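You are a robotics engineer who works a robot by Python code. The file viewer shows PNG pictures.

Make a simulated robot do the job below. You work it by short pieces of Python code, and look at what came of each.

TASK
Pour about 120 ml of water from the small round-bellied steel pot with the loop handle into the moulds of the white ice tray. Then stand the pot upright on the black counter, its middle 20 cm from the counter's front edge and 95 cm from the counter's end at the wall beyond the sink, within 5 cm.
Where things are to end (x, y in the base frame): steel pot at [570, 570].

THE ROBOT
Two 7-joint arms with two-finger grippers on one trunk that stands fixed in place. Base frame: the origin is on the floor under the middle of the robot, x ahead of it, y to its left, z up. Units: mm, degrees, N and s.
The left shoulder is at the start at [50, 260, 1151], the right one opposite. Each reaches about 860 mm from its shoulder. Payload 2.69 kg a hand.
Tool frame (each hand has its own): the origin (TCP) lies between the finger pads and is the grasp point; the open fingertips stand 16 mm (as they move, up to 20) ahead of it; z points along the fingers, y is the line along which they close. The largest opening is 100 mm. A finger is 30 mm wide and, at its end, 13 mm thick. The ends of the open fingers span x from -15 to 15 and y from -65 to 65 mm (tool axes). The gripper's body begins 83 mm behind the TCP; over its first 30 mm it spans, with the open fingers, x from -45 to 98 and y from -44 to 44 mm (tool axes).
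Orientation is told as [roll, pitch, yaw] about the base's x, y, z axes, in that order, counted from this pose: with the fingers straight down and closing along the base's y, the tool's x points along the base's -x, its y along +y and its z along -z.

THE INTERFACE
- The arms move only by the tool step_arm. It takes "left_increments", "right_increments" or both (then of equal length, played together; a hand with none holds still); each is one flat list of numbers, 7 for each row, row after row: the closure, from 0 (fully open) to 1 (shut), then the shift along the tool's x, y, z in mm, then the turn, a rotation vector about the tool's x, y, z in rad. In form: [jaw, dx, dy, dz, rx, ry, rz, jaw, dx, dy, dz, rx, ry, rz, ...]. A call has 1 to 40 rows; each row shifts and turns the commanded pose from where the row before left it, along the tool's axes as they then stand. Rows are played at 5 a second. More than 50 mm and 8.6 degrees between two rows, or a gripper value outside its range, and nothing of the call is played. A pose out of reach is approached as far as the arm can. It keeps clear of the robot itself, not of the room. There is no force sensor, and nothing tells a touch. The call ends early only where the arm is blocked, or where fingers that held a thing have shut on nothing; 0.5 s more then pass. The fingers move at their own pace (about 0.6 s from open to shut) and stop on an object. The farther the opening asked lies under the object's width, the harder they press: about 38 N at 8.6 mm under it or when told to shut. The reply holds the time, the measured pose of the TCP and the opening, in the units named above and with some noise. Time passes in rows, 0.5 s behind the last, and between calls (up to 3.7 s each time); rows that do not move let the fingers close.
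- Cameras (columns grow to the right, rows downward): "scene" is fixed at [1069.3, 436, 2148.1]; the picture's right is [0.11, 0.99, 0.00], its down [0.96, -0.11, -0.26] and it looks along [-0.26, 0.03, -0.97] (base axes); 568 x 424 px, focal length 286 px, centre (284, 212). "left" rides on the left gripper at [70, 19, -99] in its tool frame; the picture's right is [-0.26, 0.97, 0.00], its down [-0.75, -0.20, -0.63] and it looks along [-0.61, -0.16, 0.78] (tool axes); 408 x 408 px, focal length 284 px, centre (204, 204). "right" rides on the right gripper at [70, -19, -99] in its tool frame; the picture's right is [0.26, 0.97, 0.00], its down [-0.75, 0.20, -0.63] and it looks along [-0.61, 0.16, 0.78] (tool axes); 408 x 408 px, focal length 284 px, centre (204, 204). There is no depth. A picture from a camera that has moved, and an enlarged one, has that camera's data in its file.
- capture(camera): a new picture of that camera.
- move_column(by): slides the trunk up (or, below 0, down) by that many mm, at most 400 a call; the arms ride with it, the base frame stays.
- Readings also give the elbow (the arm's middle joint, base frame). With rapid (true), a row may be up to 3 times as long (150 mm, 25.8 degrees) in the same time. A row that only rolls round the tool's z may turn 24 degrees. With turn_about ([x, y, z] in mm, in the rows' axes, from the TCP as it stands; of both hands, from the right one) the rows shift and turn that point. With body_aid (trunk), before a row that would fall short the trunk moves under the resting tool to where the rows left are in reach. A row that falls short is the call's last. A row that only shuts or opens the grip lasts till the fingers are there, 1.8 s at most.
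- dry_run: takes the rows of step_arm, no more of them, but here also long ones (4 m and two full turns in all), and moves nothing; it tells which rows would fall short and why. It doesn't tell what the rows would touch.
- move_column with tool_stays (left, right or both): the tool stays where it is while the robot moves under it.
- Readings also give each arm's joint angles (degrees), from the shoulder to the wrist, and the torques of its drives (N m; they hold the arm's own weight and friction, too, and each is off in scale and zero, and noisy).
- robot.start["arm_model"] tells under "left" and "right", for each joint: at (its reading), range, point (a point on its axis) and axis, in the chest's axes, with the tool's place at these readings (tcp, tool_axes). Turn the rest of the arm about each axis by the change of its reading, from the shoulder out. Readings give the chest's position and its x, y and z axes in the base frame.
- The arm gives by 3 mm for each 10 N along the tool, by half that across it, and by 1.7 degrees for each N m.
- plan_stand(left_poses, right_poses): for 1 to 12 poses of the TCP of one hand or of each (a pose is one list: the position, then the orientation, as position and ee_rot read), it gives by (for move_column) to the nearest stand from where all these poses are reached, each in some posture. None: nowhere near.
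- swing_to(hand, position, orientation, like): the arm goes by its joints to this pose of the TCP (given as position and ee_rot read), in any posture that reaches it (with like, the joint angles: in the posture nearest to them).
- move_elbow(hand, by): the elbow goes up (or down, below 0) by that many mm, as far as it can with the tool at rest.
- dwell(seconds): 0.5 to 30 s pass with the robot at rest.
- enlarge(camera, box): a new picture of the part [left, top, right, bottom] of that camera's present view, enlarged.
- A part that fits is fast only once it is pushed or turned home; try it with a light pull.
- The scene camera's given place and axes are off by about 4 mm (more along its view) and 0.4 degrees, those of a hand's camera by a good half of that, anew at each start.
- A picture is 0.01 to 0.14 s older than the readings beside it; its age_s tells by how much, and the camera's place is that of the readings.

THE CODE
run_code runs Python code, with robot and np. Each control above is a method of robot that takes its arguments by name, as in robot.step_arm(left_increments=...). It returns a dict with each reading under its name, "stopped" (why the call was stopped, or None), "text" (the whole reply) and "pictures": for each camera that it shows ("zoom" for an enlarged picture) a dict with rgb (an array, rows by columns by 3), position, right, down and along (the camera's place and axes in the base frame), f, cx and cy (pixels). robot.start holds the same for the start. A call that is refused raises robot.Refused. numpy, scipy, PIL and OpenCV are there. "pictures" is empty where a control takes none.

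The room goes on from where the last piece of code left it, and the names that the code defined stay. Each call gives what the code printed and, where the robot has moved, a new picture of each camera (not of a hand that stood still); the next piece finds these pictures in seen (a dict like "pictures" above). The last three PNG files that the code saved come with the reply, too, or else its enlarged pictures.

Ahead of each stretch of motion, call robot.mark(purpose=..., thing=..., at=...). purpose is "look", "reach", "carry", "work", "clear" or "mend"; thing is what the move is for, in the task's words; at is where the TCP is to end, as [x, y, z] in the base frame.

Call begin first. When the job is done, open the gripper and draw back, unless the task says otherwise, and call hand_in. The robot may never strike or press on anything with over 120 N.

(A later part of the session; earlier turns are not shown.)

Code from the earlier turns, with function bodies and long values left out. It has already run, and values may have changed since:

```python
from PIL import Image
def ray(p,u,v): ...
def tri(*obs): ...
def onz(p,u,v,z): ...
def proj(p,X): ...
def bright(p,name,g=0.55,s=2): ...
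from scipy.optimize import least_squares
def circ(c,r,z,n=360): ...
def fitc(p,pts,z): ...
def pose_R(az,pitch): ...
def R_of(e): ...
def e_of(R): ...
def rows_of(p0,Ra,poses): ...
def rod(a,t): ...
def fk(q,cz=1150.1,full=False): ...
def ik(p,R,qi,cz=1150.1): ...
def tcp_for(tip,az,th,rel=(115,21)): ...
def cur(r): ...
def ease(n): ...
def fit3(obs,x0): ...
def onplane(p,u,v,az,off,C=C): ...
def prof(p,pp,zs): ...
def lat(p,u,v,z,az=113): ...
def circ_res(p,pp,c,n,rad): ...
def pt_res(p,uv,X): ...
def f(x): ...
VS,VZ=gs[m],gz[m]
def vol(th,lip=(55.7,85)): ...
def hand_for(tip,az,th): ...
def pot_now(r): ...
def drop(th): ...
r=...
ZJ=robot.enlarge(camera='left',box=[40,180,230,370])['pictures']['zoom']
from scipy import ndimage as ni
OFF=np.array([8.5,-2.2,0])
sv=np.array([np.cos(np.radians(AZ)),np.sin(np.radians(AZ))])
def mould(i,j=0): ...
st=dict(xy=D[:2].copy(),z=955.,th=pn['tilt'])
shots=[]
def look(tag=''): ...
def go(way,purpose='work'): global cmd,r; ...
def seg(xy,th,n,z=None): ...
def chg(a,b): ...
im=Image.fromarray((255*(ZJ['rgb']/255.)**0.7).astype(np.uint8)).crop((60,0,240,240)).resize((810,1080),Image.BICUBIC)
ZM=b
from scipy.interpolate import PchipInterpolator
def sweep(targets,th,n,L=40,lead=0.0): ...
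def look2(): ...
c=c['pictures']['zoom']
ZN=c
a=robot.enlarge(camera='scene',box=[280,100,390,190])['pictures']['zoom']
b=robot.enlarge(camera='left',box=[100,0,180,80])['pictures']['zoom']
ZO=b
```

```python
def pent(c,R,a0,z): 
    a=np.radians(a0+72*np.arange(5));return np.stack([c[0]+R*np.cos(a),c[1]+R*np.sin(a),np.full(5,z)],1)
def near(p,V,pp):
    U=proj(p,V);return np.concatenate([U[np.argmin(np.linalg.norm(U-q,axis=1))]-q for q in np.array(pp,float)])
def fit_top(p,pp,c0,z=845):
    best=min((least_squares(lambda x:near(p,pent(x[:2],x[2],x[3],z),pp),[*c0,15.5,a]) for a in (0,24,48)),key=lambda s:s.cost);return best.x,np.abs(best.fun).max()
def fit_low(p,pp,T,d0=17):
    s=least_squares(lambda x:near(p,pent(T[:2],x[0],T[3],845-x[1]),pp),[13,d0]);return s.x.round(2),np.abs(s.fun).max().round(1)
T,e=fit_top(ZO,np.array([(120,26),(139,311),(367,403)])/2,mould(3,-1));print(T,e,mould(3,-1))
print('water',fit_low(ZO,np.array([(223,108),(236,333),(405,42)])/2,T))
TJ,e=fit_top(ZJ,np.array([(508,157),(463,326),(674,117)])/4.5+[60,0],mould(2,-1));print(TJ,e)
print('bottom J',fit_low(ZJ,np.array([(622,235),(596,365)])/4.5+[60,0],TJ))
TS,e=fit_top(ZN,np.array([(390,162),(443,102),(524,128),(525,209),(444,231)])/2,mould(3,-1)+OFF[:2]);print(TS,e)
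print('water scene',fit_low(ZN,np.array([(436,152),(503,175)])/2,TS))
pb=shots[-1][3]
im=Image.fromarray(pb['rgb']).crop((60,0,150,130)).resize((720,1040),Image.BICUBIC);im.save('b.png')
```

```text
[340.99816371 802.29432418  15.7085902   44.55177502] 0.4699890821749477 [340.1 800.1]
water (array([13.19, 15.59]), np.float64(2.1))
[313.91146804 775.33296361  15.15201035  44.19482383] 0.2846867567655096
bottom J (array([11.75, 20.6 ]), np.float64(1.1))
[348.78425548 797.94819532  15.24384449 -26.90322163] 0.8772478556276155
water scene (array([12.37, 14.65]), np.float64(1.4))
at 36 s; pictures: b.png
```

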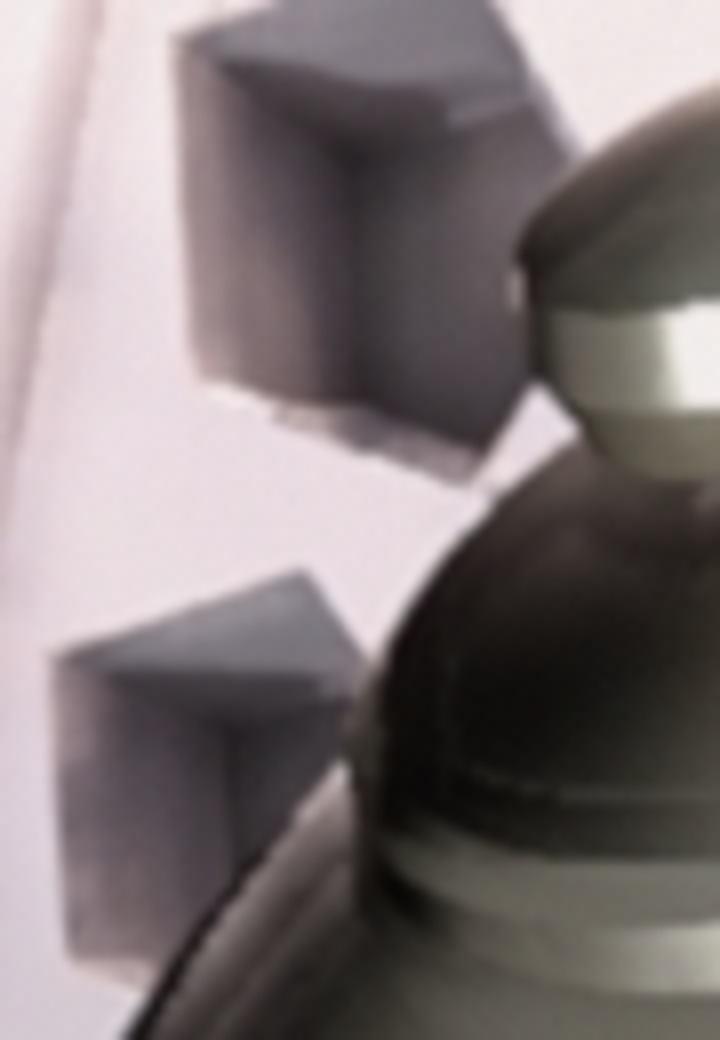

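```python
Tb,e=fit_top(pb,np.array([(172,37),(194,381),(478,493)])/8+[60,0],mould(3,-1));print(Tb,e)
print('bottom',fit_low(pb,np.array([(355,158),(360,408),(545,100)])/8+[60,0],Tb))
Tb2,e=fit_top(pb,np.array([(50,657),(66,965),(305,568)])/8+[60,0],mould(2,-1));print(Tb2,e,np.linalg.norm(Tb2[:2]-Tb[:2]))
print('bottom2',fit_low(pb,np.array([(233,728),(238,950)])/8+[60,0],Tb2))
print('pitch ZO',np.linalg.norm(onz(ZO,60,13,845)-onz(ZO,8,265,845)))
def area(p,pp,z):
    Q=np.array([onz(p,u/2,v/2,z)[:2] for u,v in pp]);return abs(np.sum(Q[:,0]*np.roll(Q[:,1],-1)-Q[:,1]*np.roll(Q[:,0],-1)))/2
star=[(259,165),(267,154),(353,157),(408,118),(430,120),(460,206),(520,255),(523,272),(462,322),(440,395),(420,402),(356,351),(278,346),(264,325),(282,250)]
print('star',area(ZM,star,845),'pent',2.378*15.6**2)
heart=[(541,245),(548,217),(570,200),(600,197),(620,210),(630,238),(650,233),(672,242),(684,268),(678,293),(655,313),(620,320),(563,319),(548,282)]
print('heart',area(ZN,heart,845),'pent same pic',area(ZN,[(390,162),(443,102),(524,128),(525,209),(444,231)],845))
b=robot.enlarge(camera='left',box=[78,120,148,190])['pictures']['zoom'];bright(b,'b.png',0.9);ZP=b
```

```text
[341.00859472 802.30103476  15.57976285  44.9809232 ] 0.43175852559281225
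bottom (array([11.76, 21.04]), np.float64(1.5))
[315.30056796 777.4706121   15.45406775 -28.60872359] 0.28029137243453306 35.741467927656075
bottom2 (array([11.98, 22.46]), np.float64(0.8))
pitch ZO 35.35986425313302
star 470.6549999999843 pent 578.71008
heart 587.0999999999767 pent same pic 553.4000000000378
at 36 s; pictures: b.png
```

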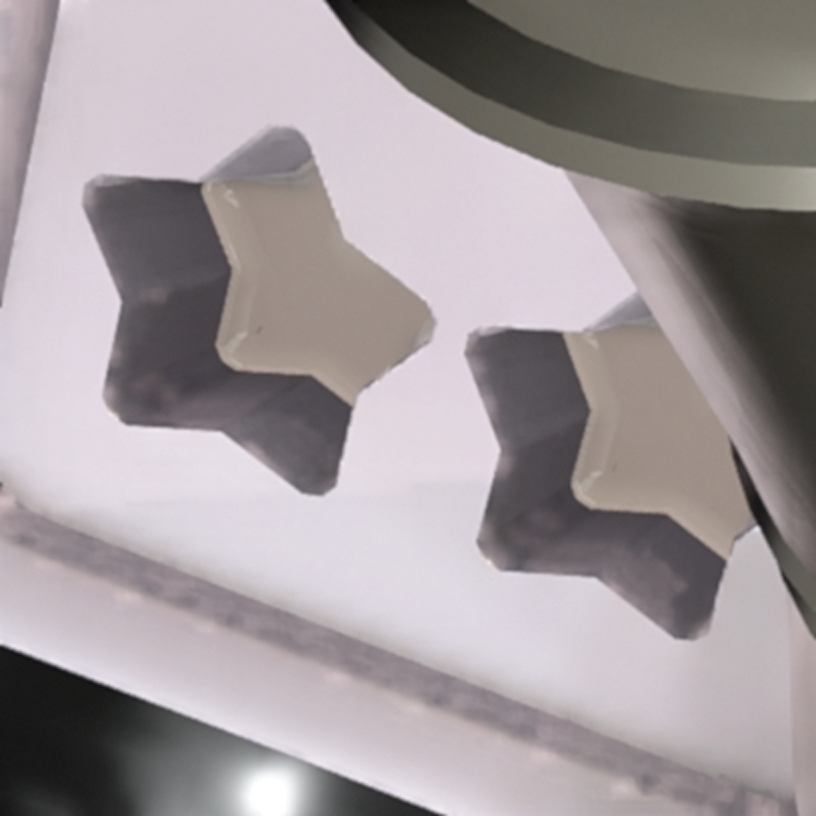

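```python
def V(d): return 301*((1-0.235*d/21.5)**3-0.765**3)
go(sweep([(3,0)],61,16,L=29,lead=1.0));look2()
```

```text
None 39.2 0.1 [16.7, 114.0, -25.1, 90.3, 101.1, -80.7, -109.4] [6.69, 14.47, 7.51, -3.42, -0.4, 0.21, -0.03] {'B': array([334.6, 650.2, 899.2]), 'tip': array([356.6, 749.1, 892.5]), 'tilt': np.float64(60.59), 'roll': np.float64(0.07), 'az': np.float64(77.5)}
at 42 s; pictures: scene, left, c.png, b.png, a.png
```

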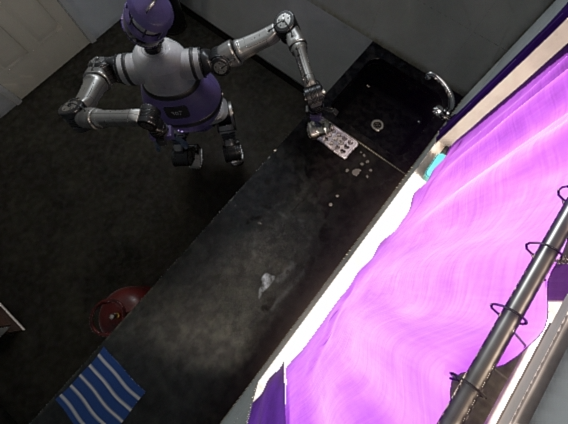

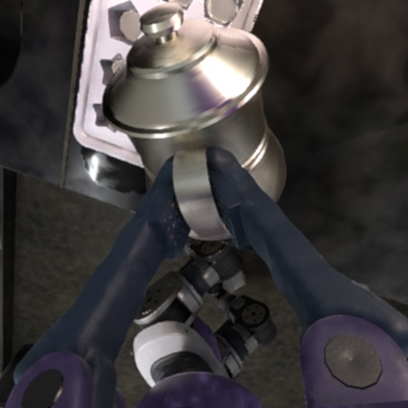

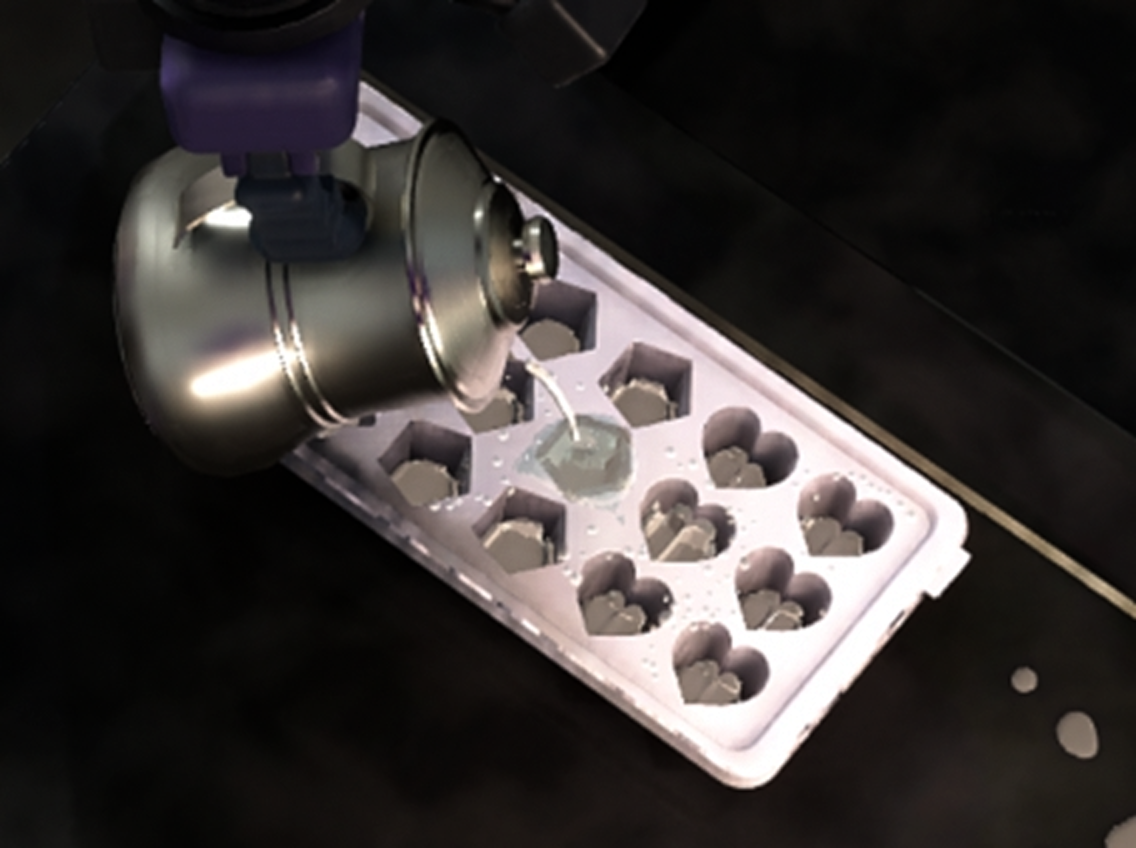

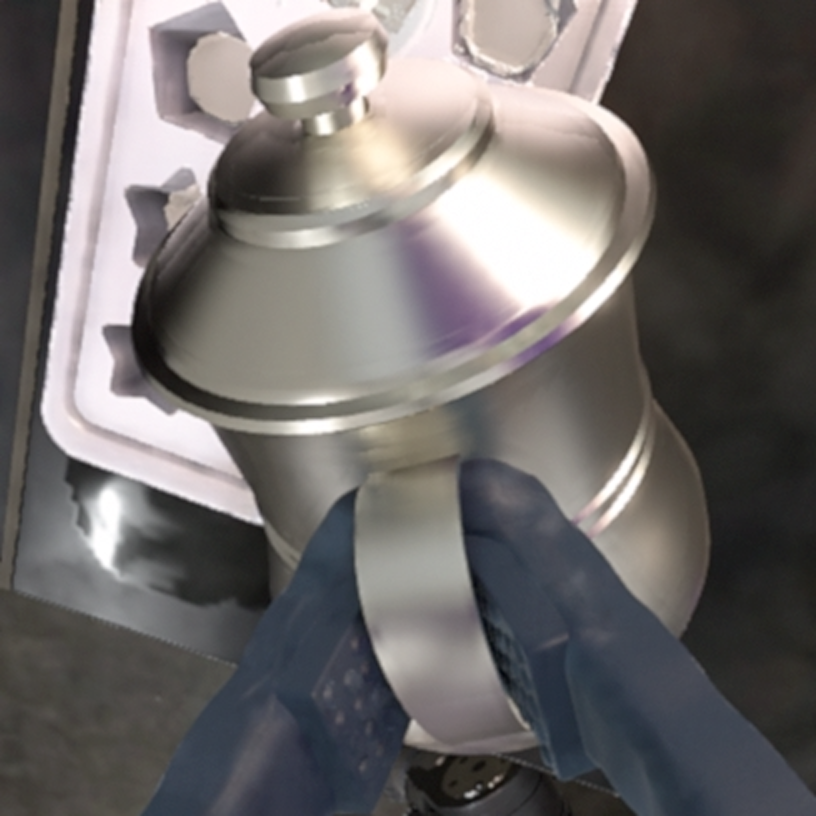

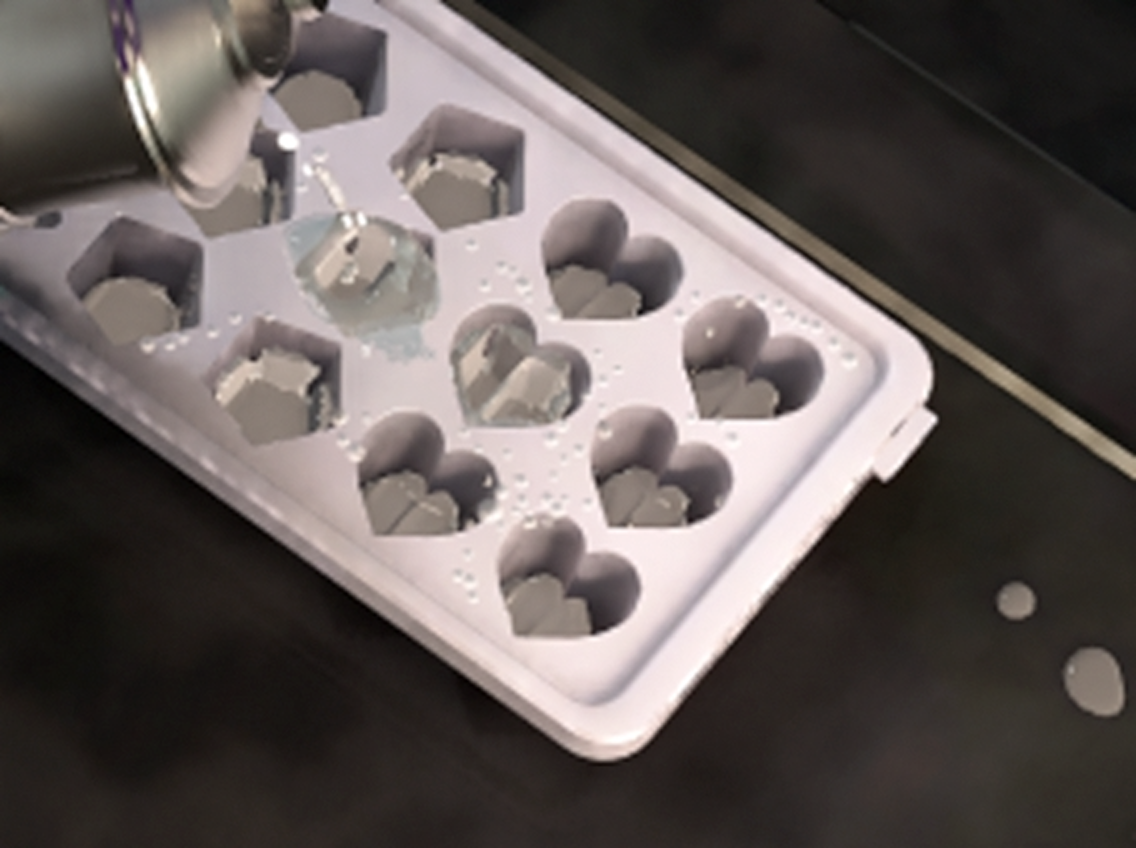

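```python
def level_pics():
    c=robot.enlarge(camera='scene',box=[322,128,364,162])['pictures']['zoom'];bright(c,'a.png',0.9)
    b=robot.enlarge(camera='left',box=[95,0,175,80])['pictures']['zoom'];bright(b,'b.png',0.9)
    return c,b
S2,H2=level_pics()
```

```text
at 47 s; pictures: a.png, b.png
```

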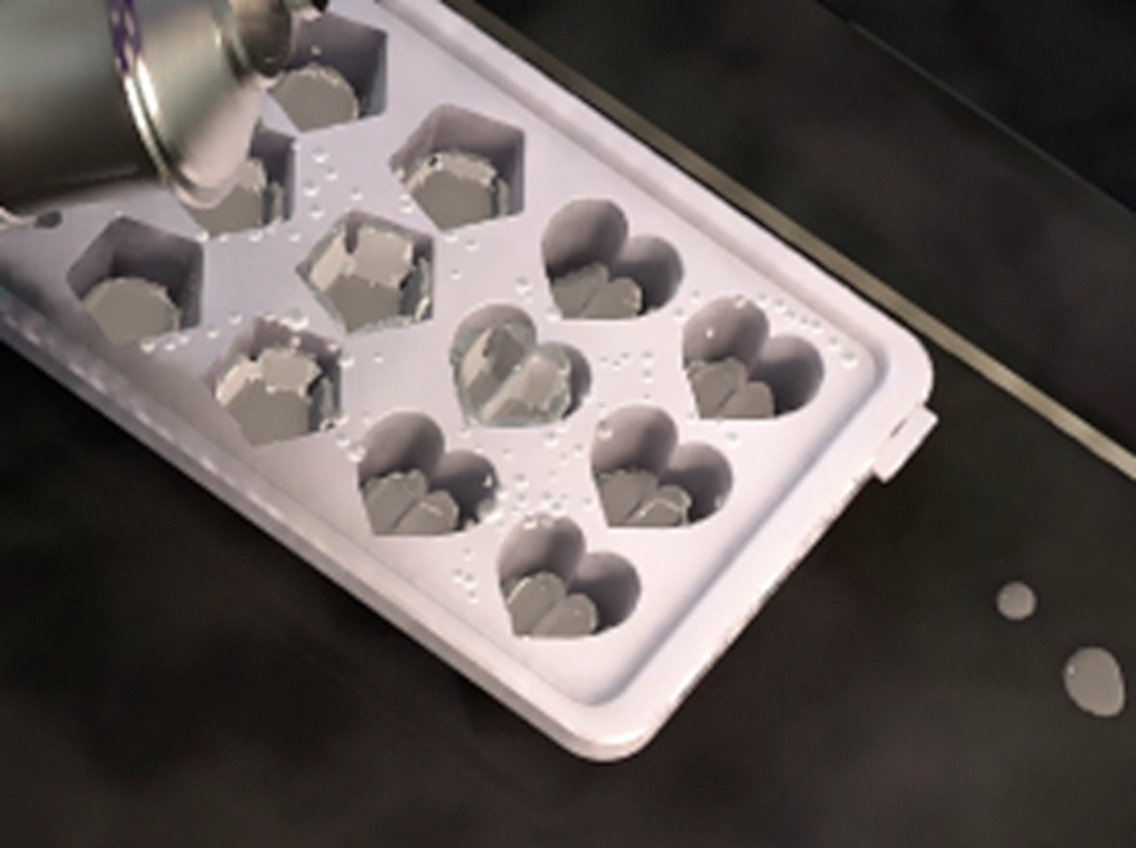

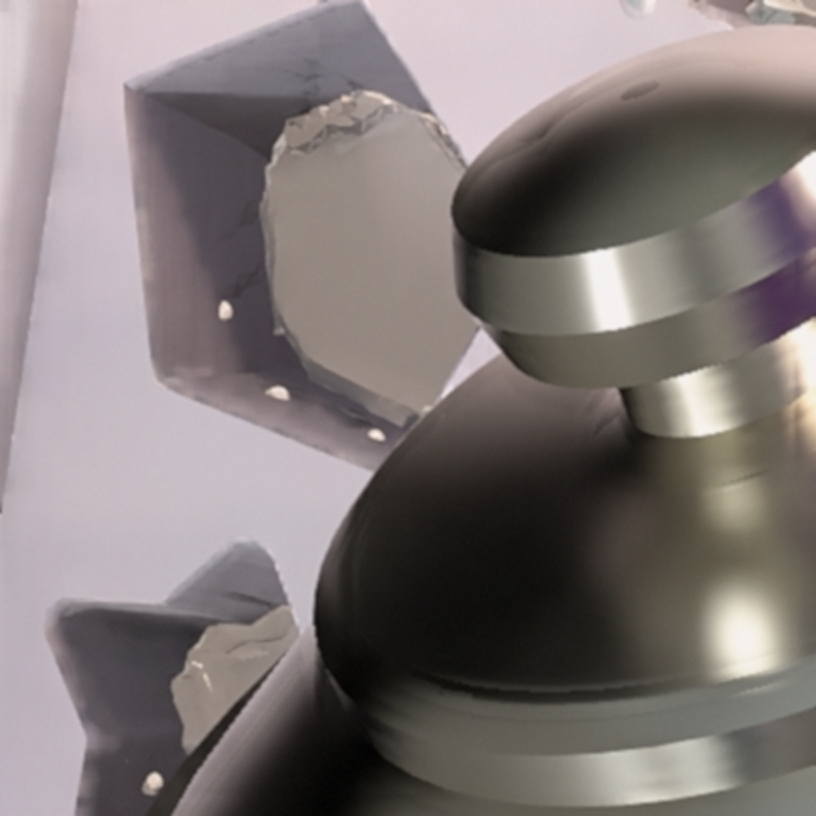

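```python
S2,H2=level_pics()
```

```text
at 52 s; pictures: a.png, b.png
```

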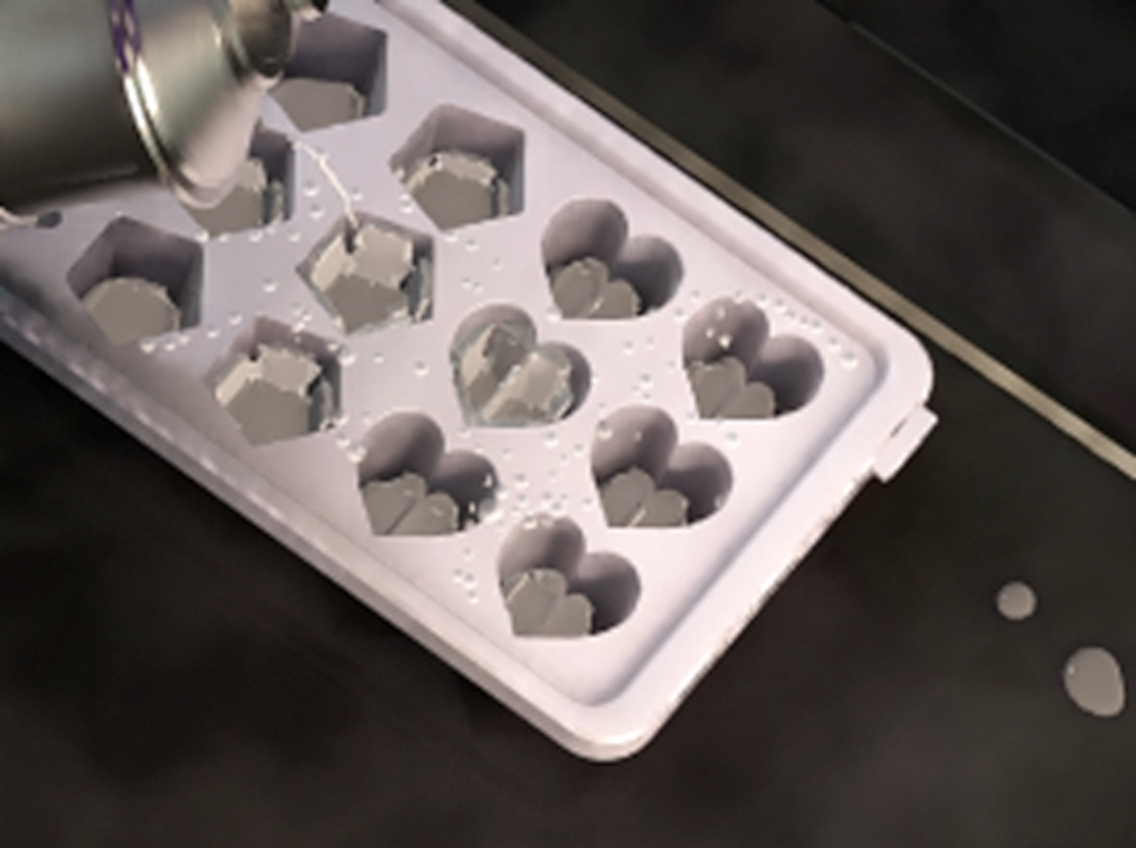

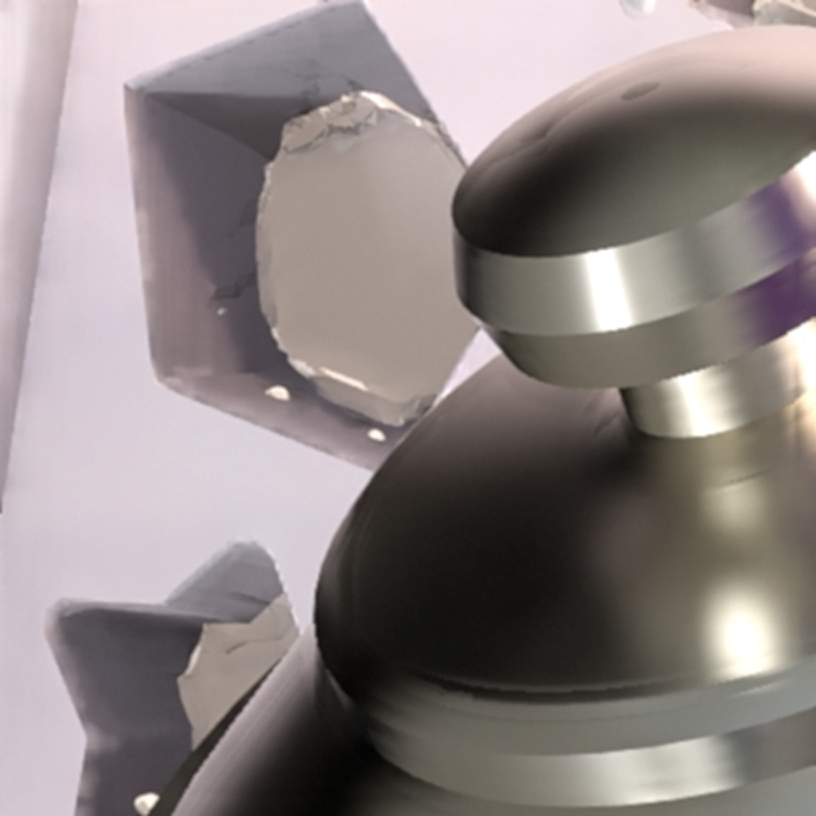

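```python
S2,H2=level_pics()
```

```text
at 57 s; pictures: a.png, b.png
```

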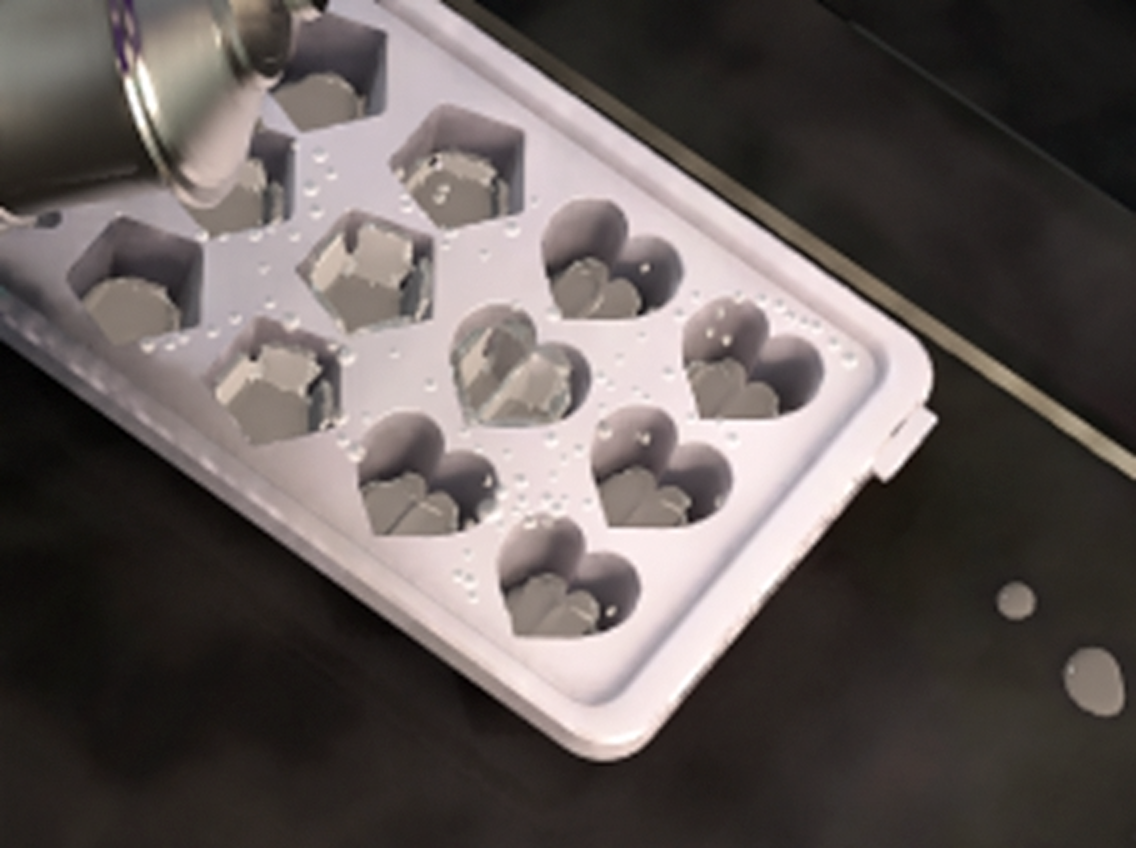

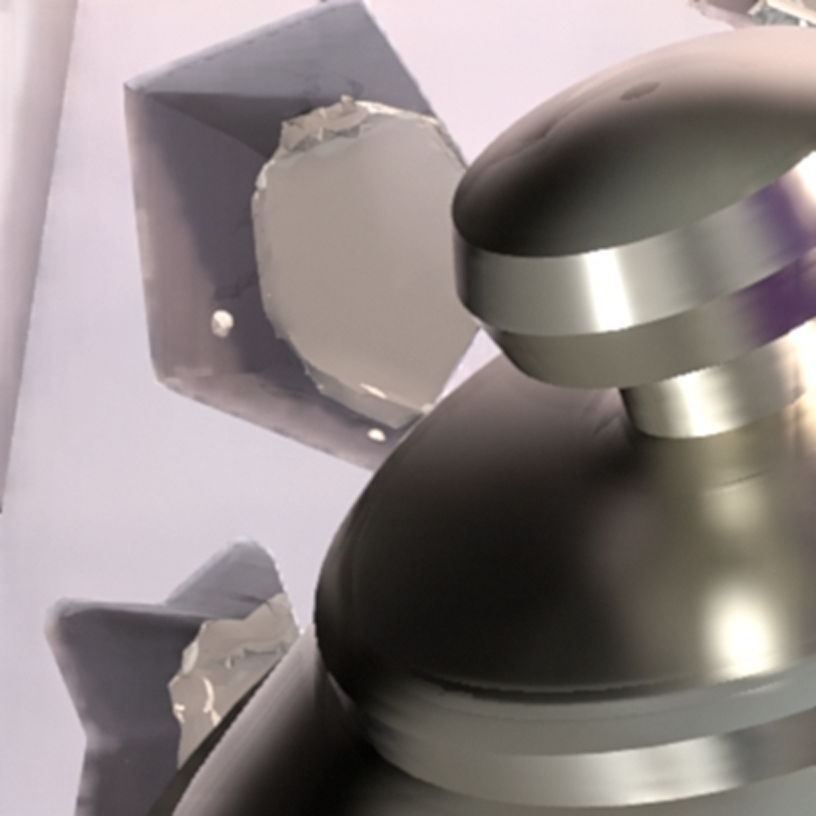

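```python
go(seg(st['xy'],58,3,z=861+drop(58)));S2,H2=level_pics()
```

```text
None 62.2 0.1 [17.0, 115.3, -26.1, 93.7, 98.9, -79.0, -106.3] [6.58, 14.37, 7.57, -3.66, -0.42, 0.16, -0.03] {'B': array([335.2, 649.6, 897.7]), 'tip': array([356.8, 748.9, 895.9]), 'tilt': np.float64(57.79), 'roll': np.float64(-0.36), 'az': np.float64(77.7)}
at 64 s; pictures: scene, left, a.png, b.png
```

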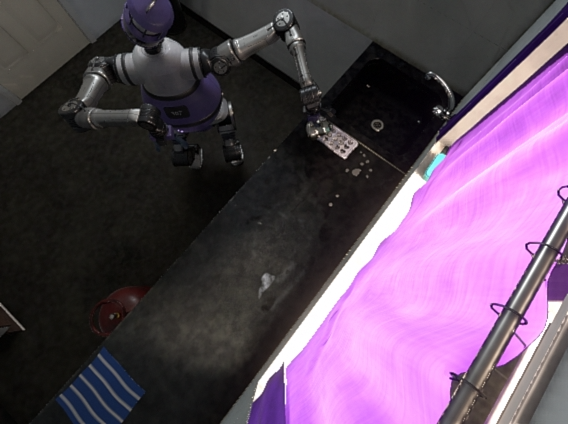

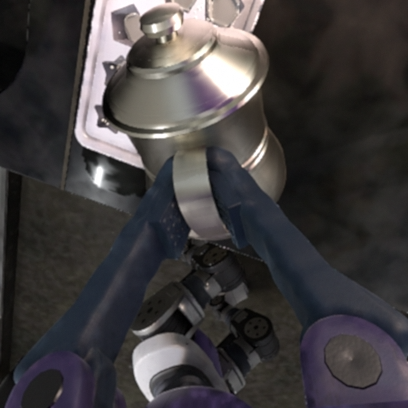

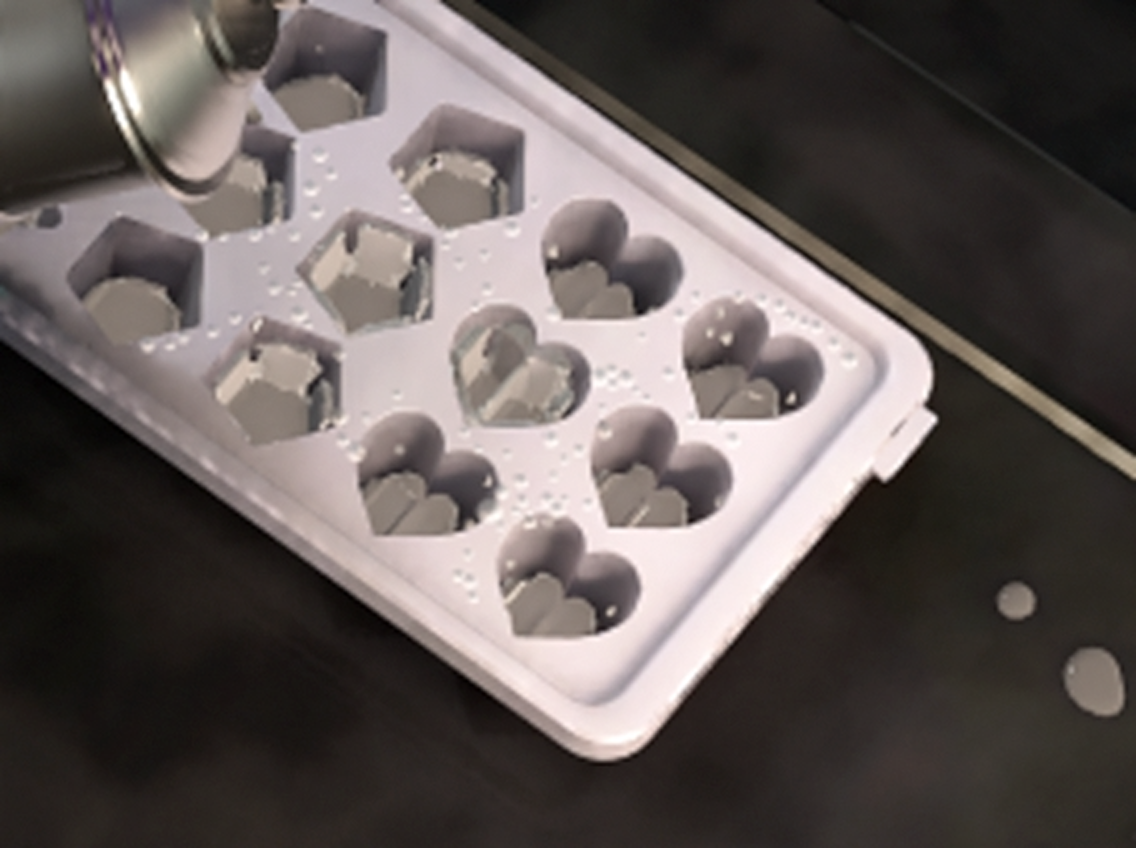

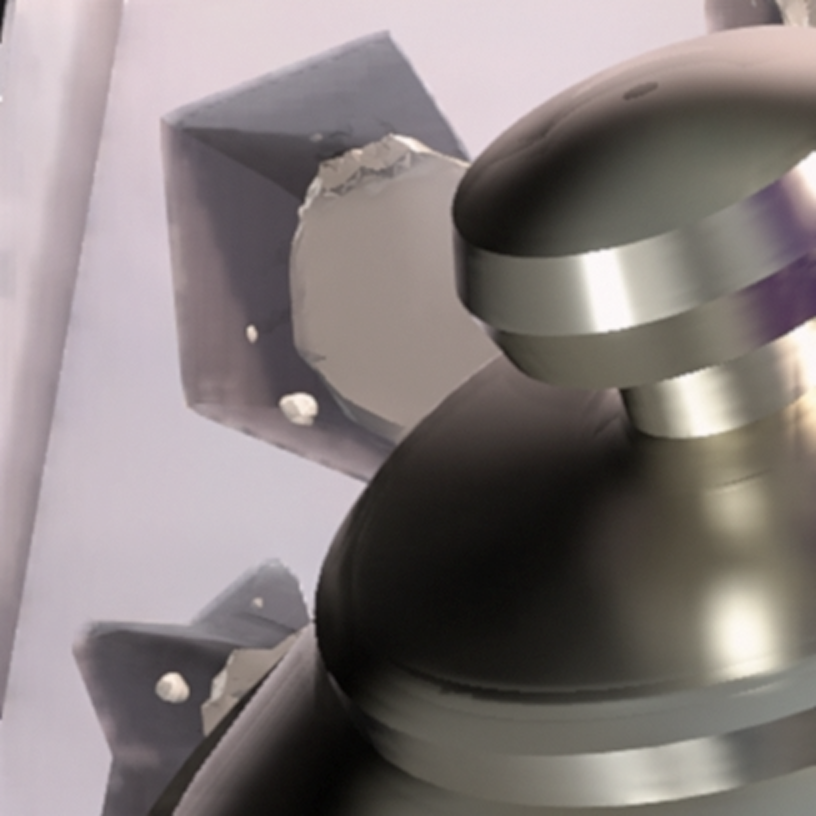

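```python
S2,H2=level_pics()
```

```text
at 69 s; pictures: a.png, b.png
```

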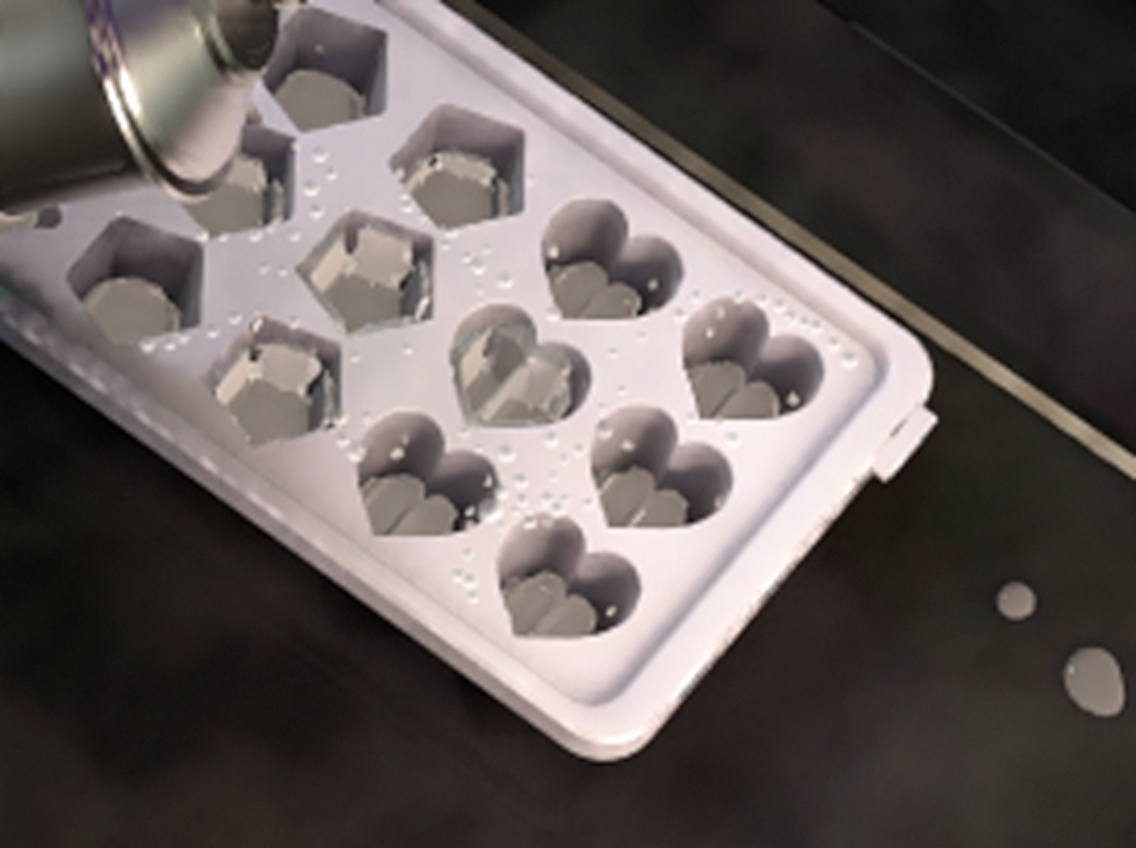

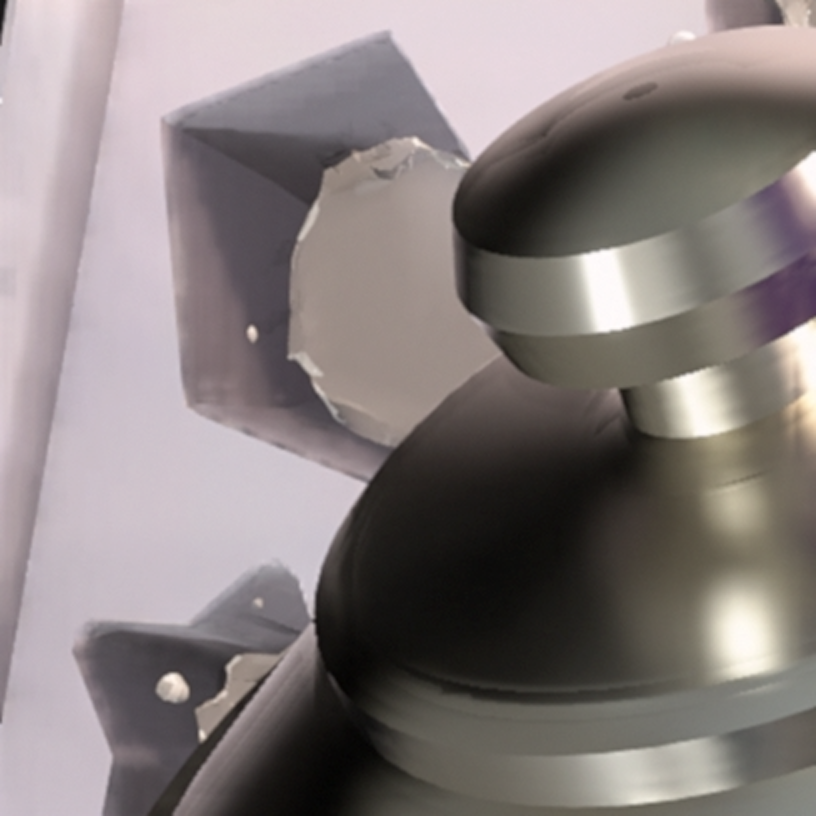

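```python
def settled(c):
    g=c['rgb'].astype(float).mean(2);return g
prev=None
for k in range(6):
    c=robot.enlarge(camera='scene',box=[322,128,364,162]);g_=settled(c['pictures']['zoom'])
    if prev is not None: print(k,(np.abs(ni.gaussian_filter(g_-prev,1.5))>15).sum(),c.get('taken'))
    prev=g_
S2,H2=level_pics()
a=robot.enlarge(camera='scene',box=[290,105,380,180])['pictures']['zoom'];bright(a,'c.png',0.7)
```

```text
1 940 None
2 659 None
3 1066 None
4 820 None
5 1398 None
at 77 s; pictures: a.png, b.png, c.png
```

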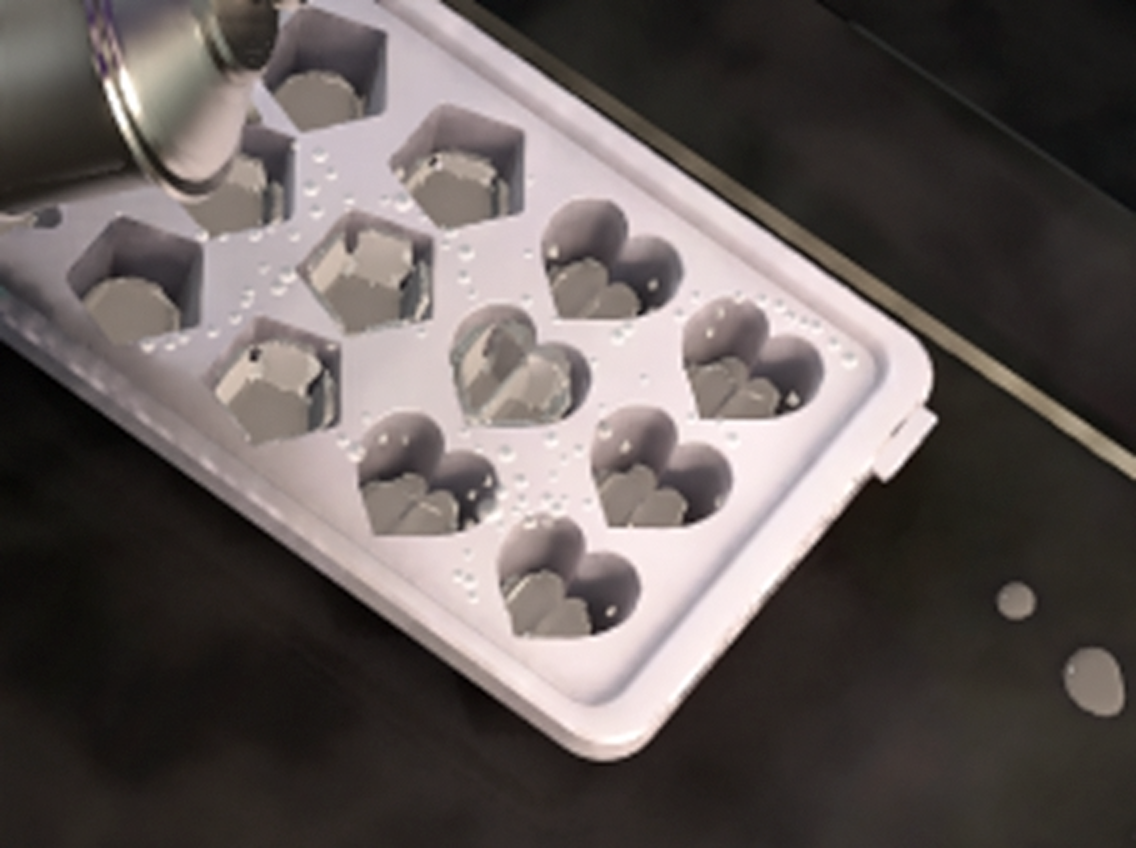

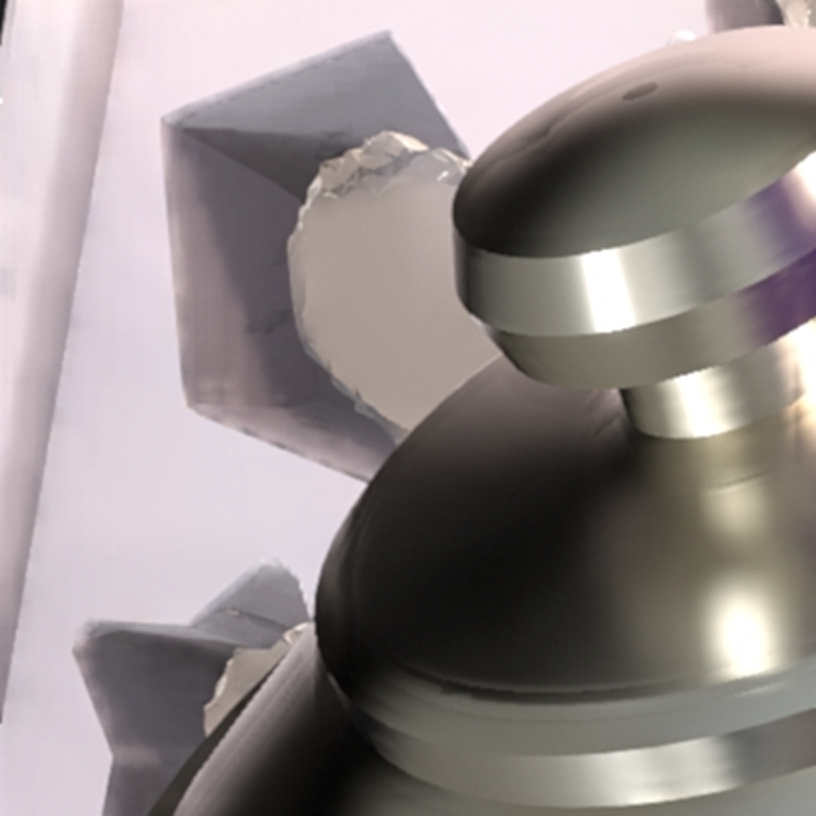

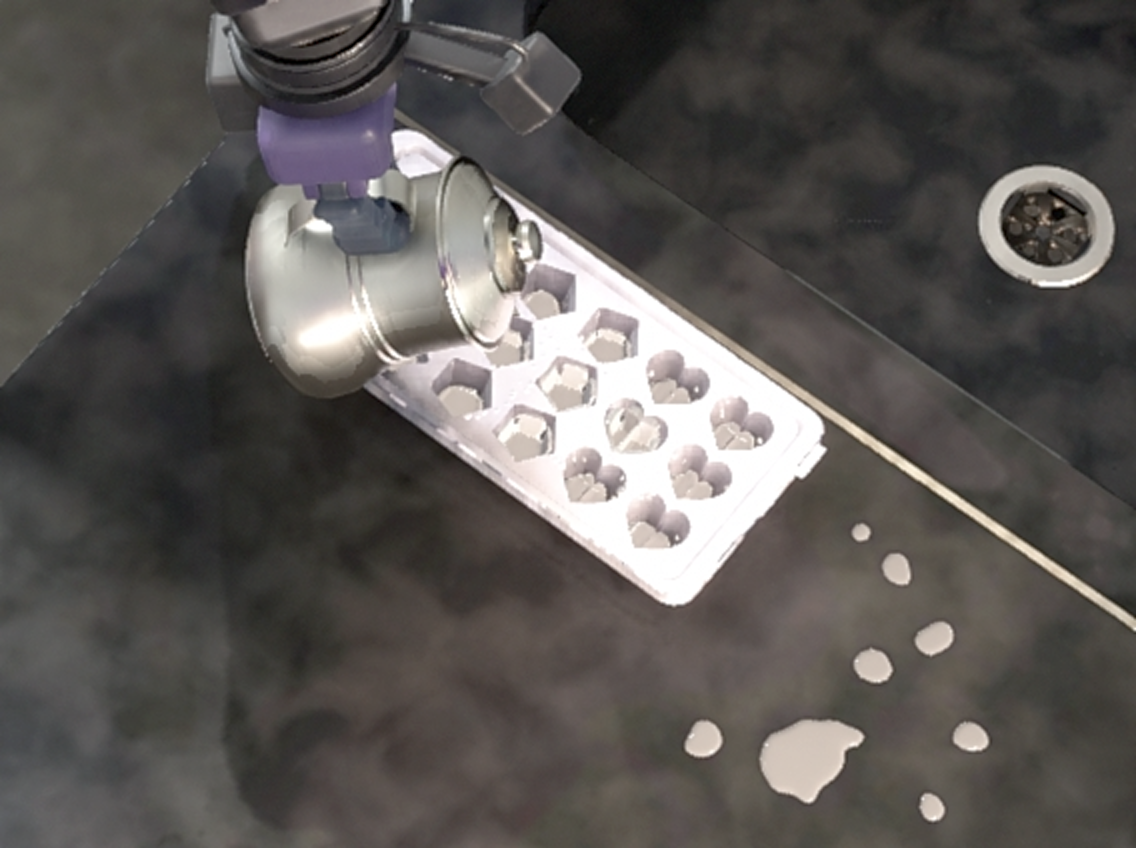

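```python
def moving():
    a=settled(robot.enlarge(camera='scene',box=[322,128,364,162])['pictures']['zoom']);b=settled(robot.enlarge(camera='scene',box=[322,128,364,162])['pictures']['zoom'])
    return int((np.abs(ni.gaussian_filter(a-b,1.5))>15).sum())
for k in range(3):
    r=robot.dwell(seconds=10);m_=moving();print(r['clock'],m_,r['left_joint torques'])
    if m_<20:break
S2,H2=level_pics()
```

```text
91.3 1495 [6.72, 14.53, 7.43, -3.21, -0.44, 0.25, 0.02]
102.5 808 [6.75, 14.42, 7.43, -3.34, -0.48, 0.24, 0.02]
113.7 819 [6.76, 14.48, 7.62, -3.44, -0.51, 0.24, 0.03]
at 116 s; pictures: scene, a.png, b.png
```

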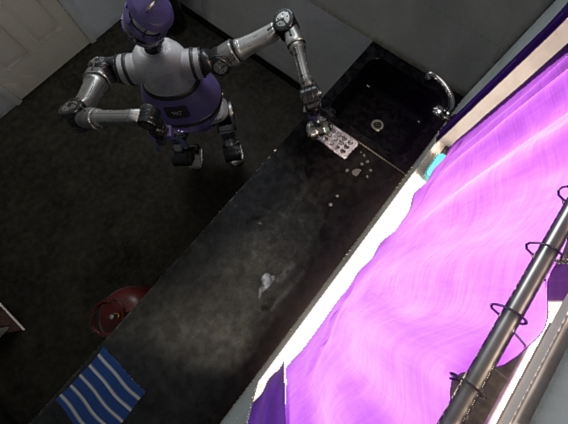

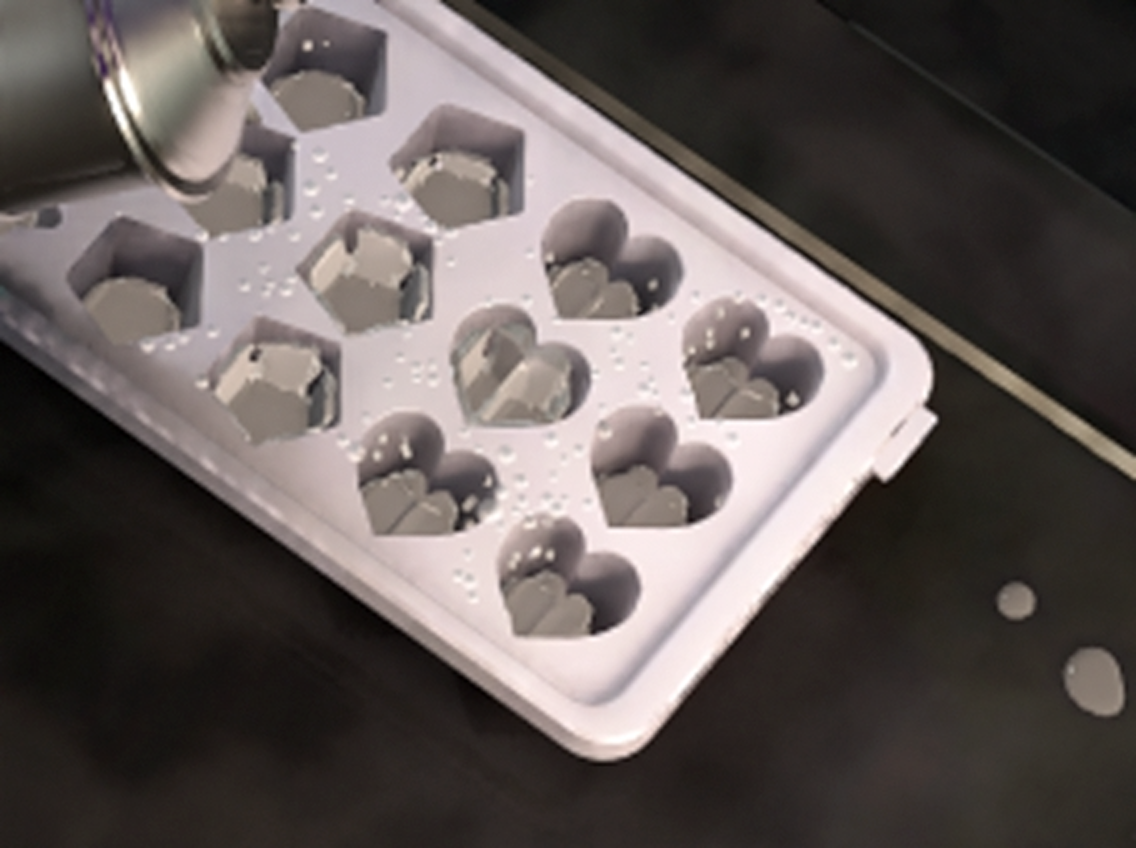

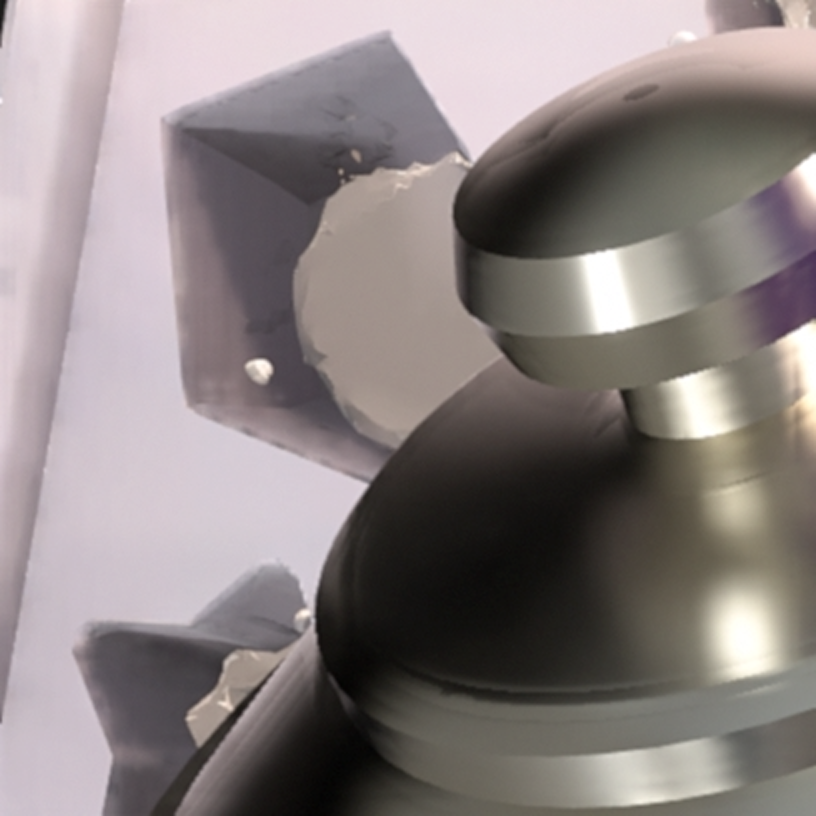

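```python
def volh(th,lip,h):
    t=np.radians(th);return ((VZ*np.cos(t)-VS*np.sin(t))<(lip[1]*np.cos(t)-lip[0]*np.sin(t)+h)).sum()/1000
for lip,h in [((55.7,85),3),((55.7,85),6),((55.7,85),10),((46,85),2),((37,85),0),((35,70),4),((35,62),4)]:
    v0=volh(50,lip,h);print(lip,h,round(v0),[round(v0-volh(t,lip,h)) for t in (55.1,61.8,67,70,72,74,76)])
w=seg(mould(4,-0.9)-28*sv,60.5,5,z=861+drop(60.5));keep=dict(st)
st.update(xy=w[-1][0],z=w[-1][1],th=w[-1][2])
w+=sweep([(4.9,-0.9),(4.9,0),(4.9,0.9),(4,0.9)],66,20,L=28,lead=1.5)
st.update(keep);go(w);look2()
```

```text
(55.7, 85) 3 126 [35, 71, 93, 103, 109, 114, 118]
(55.7, 85) 6 143 [37, 77, 101, 112, 119, 125, 130]
(55.7, 85) 10 168 [40, 84, 111, 124, 132, 140, 146]
(46, 85) 2 164 [37, 78, 104, 117, 125, 132, 139]
(37, 85) 0 197 [36, 78, 107, 122, 131, 140, 148]
(35, 70) 4 169 [27, 58, 80, 91, 98, 104, 111]
(35, 62) 4 138 [22, 47, 63, 72, 78, 83, 88]
None 126.4 0.1 [-8.0, 109.7, -0.1, 75.5, 103.8, -85.2, -114.7] [9.02, 16.52, 7.36, -3.23, -0.19, 0.3, 0.0] {'B': array([380.1, 657.2, 900.5]), 'tip': array([401.8, 755.3, 885.3]), 'tilt': np.float64(65.39), 'roll': np.float64(0.14), 'az': np.float64(77.5)}
at 129 s; pictures: scene, left, c.png, b.png, a.png
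```

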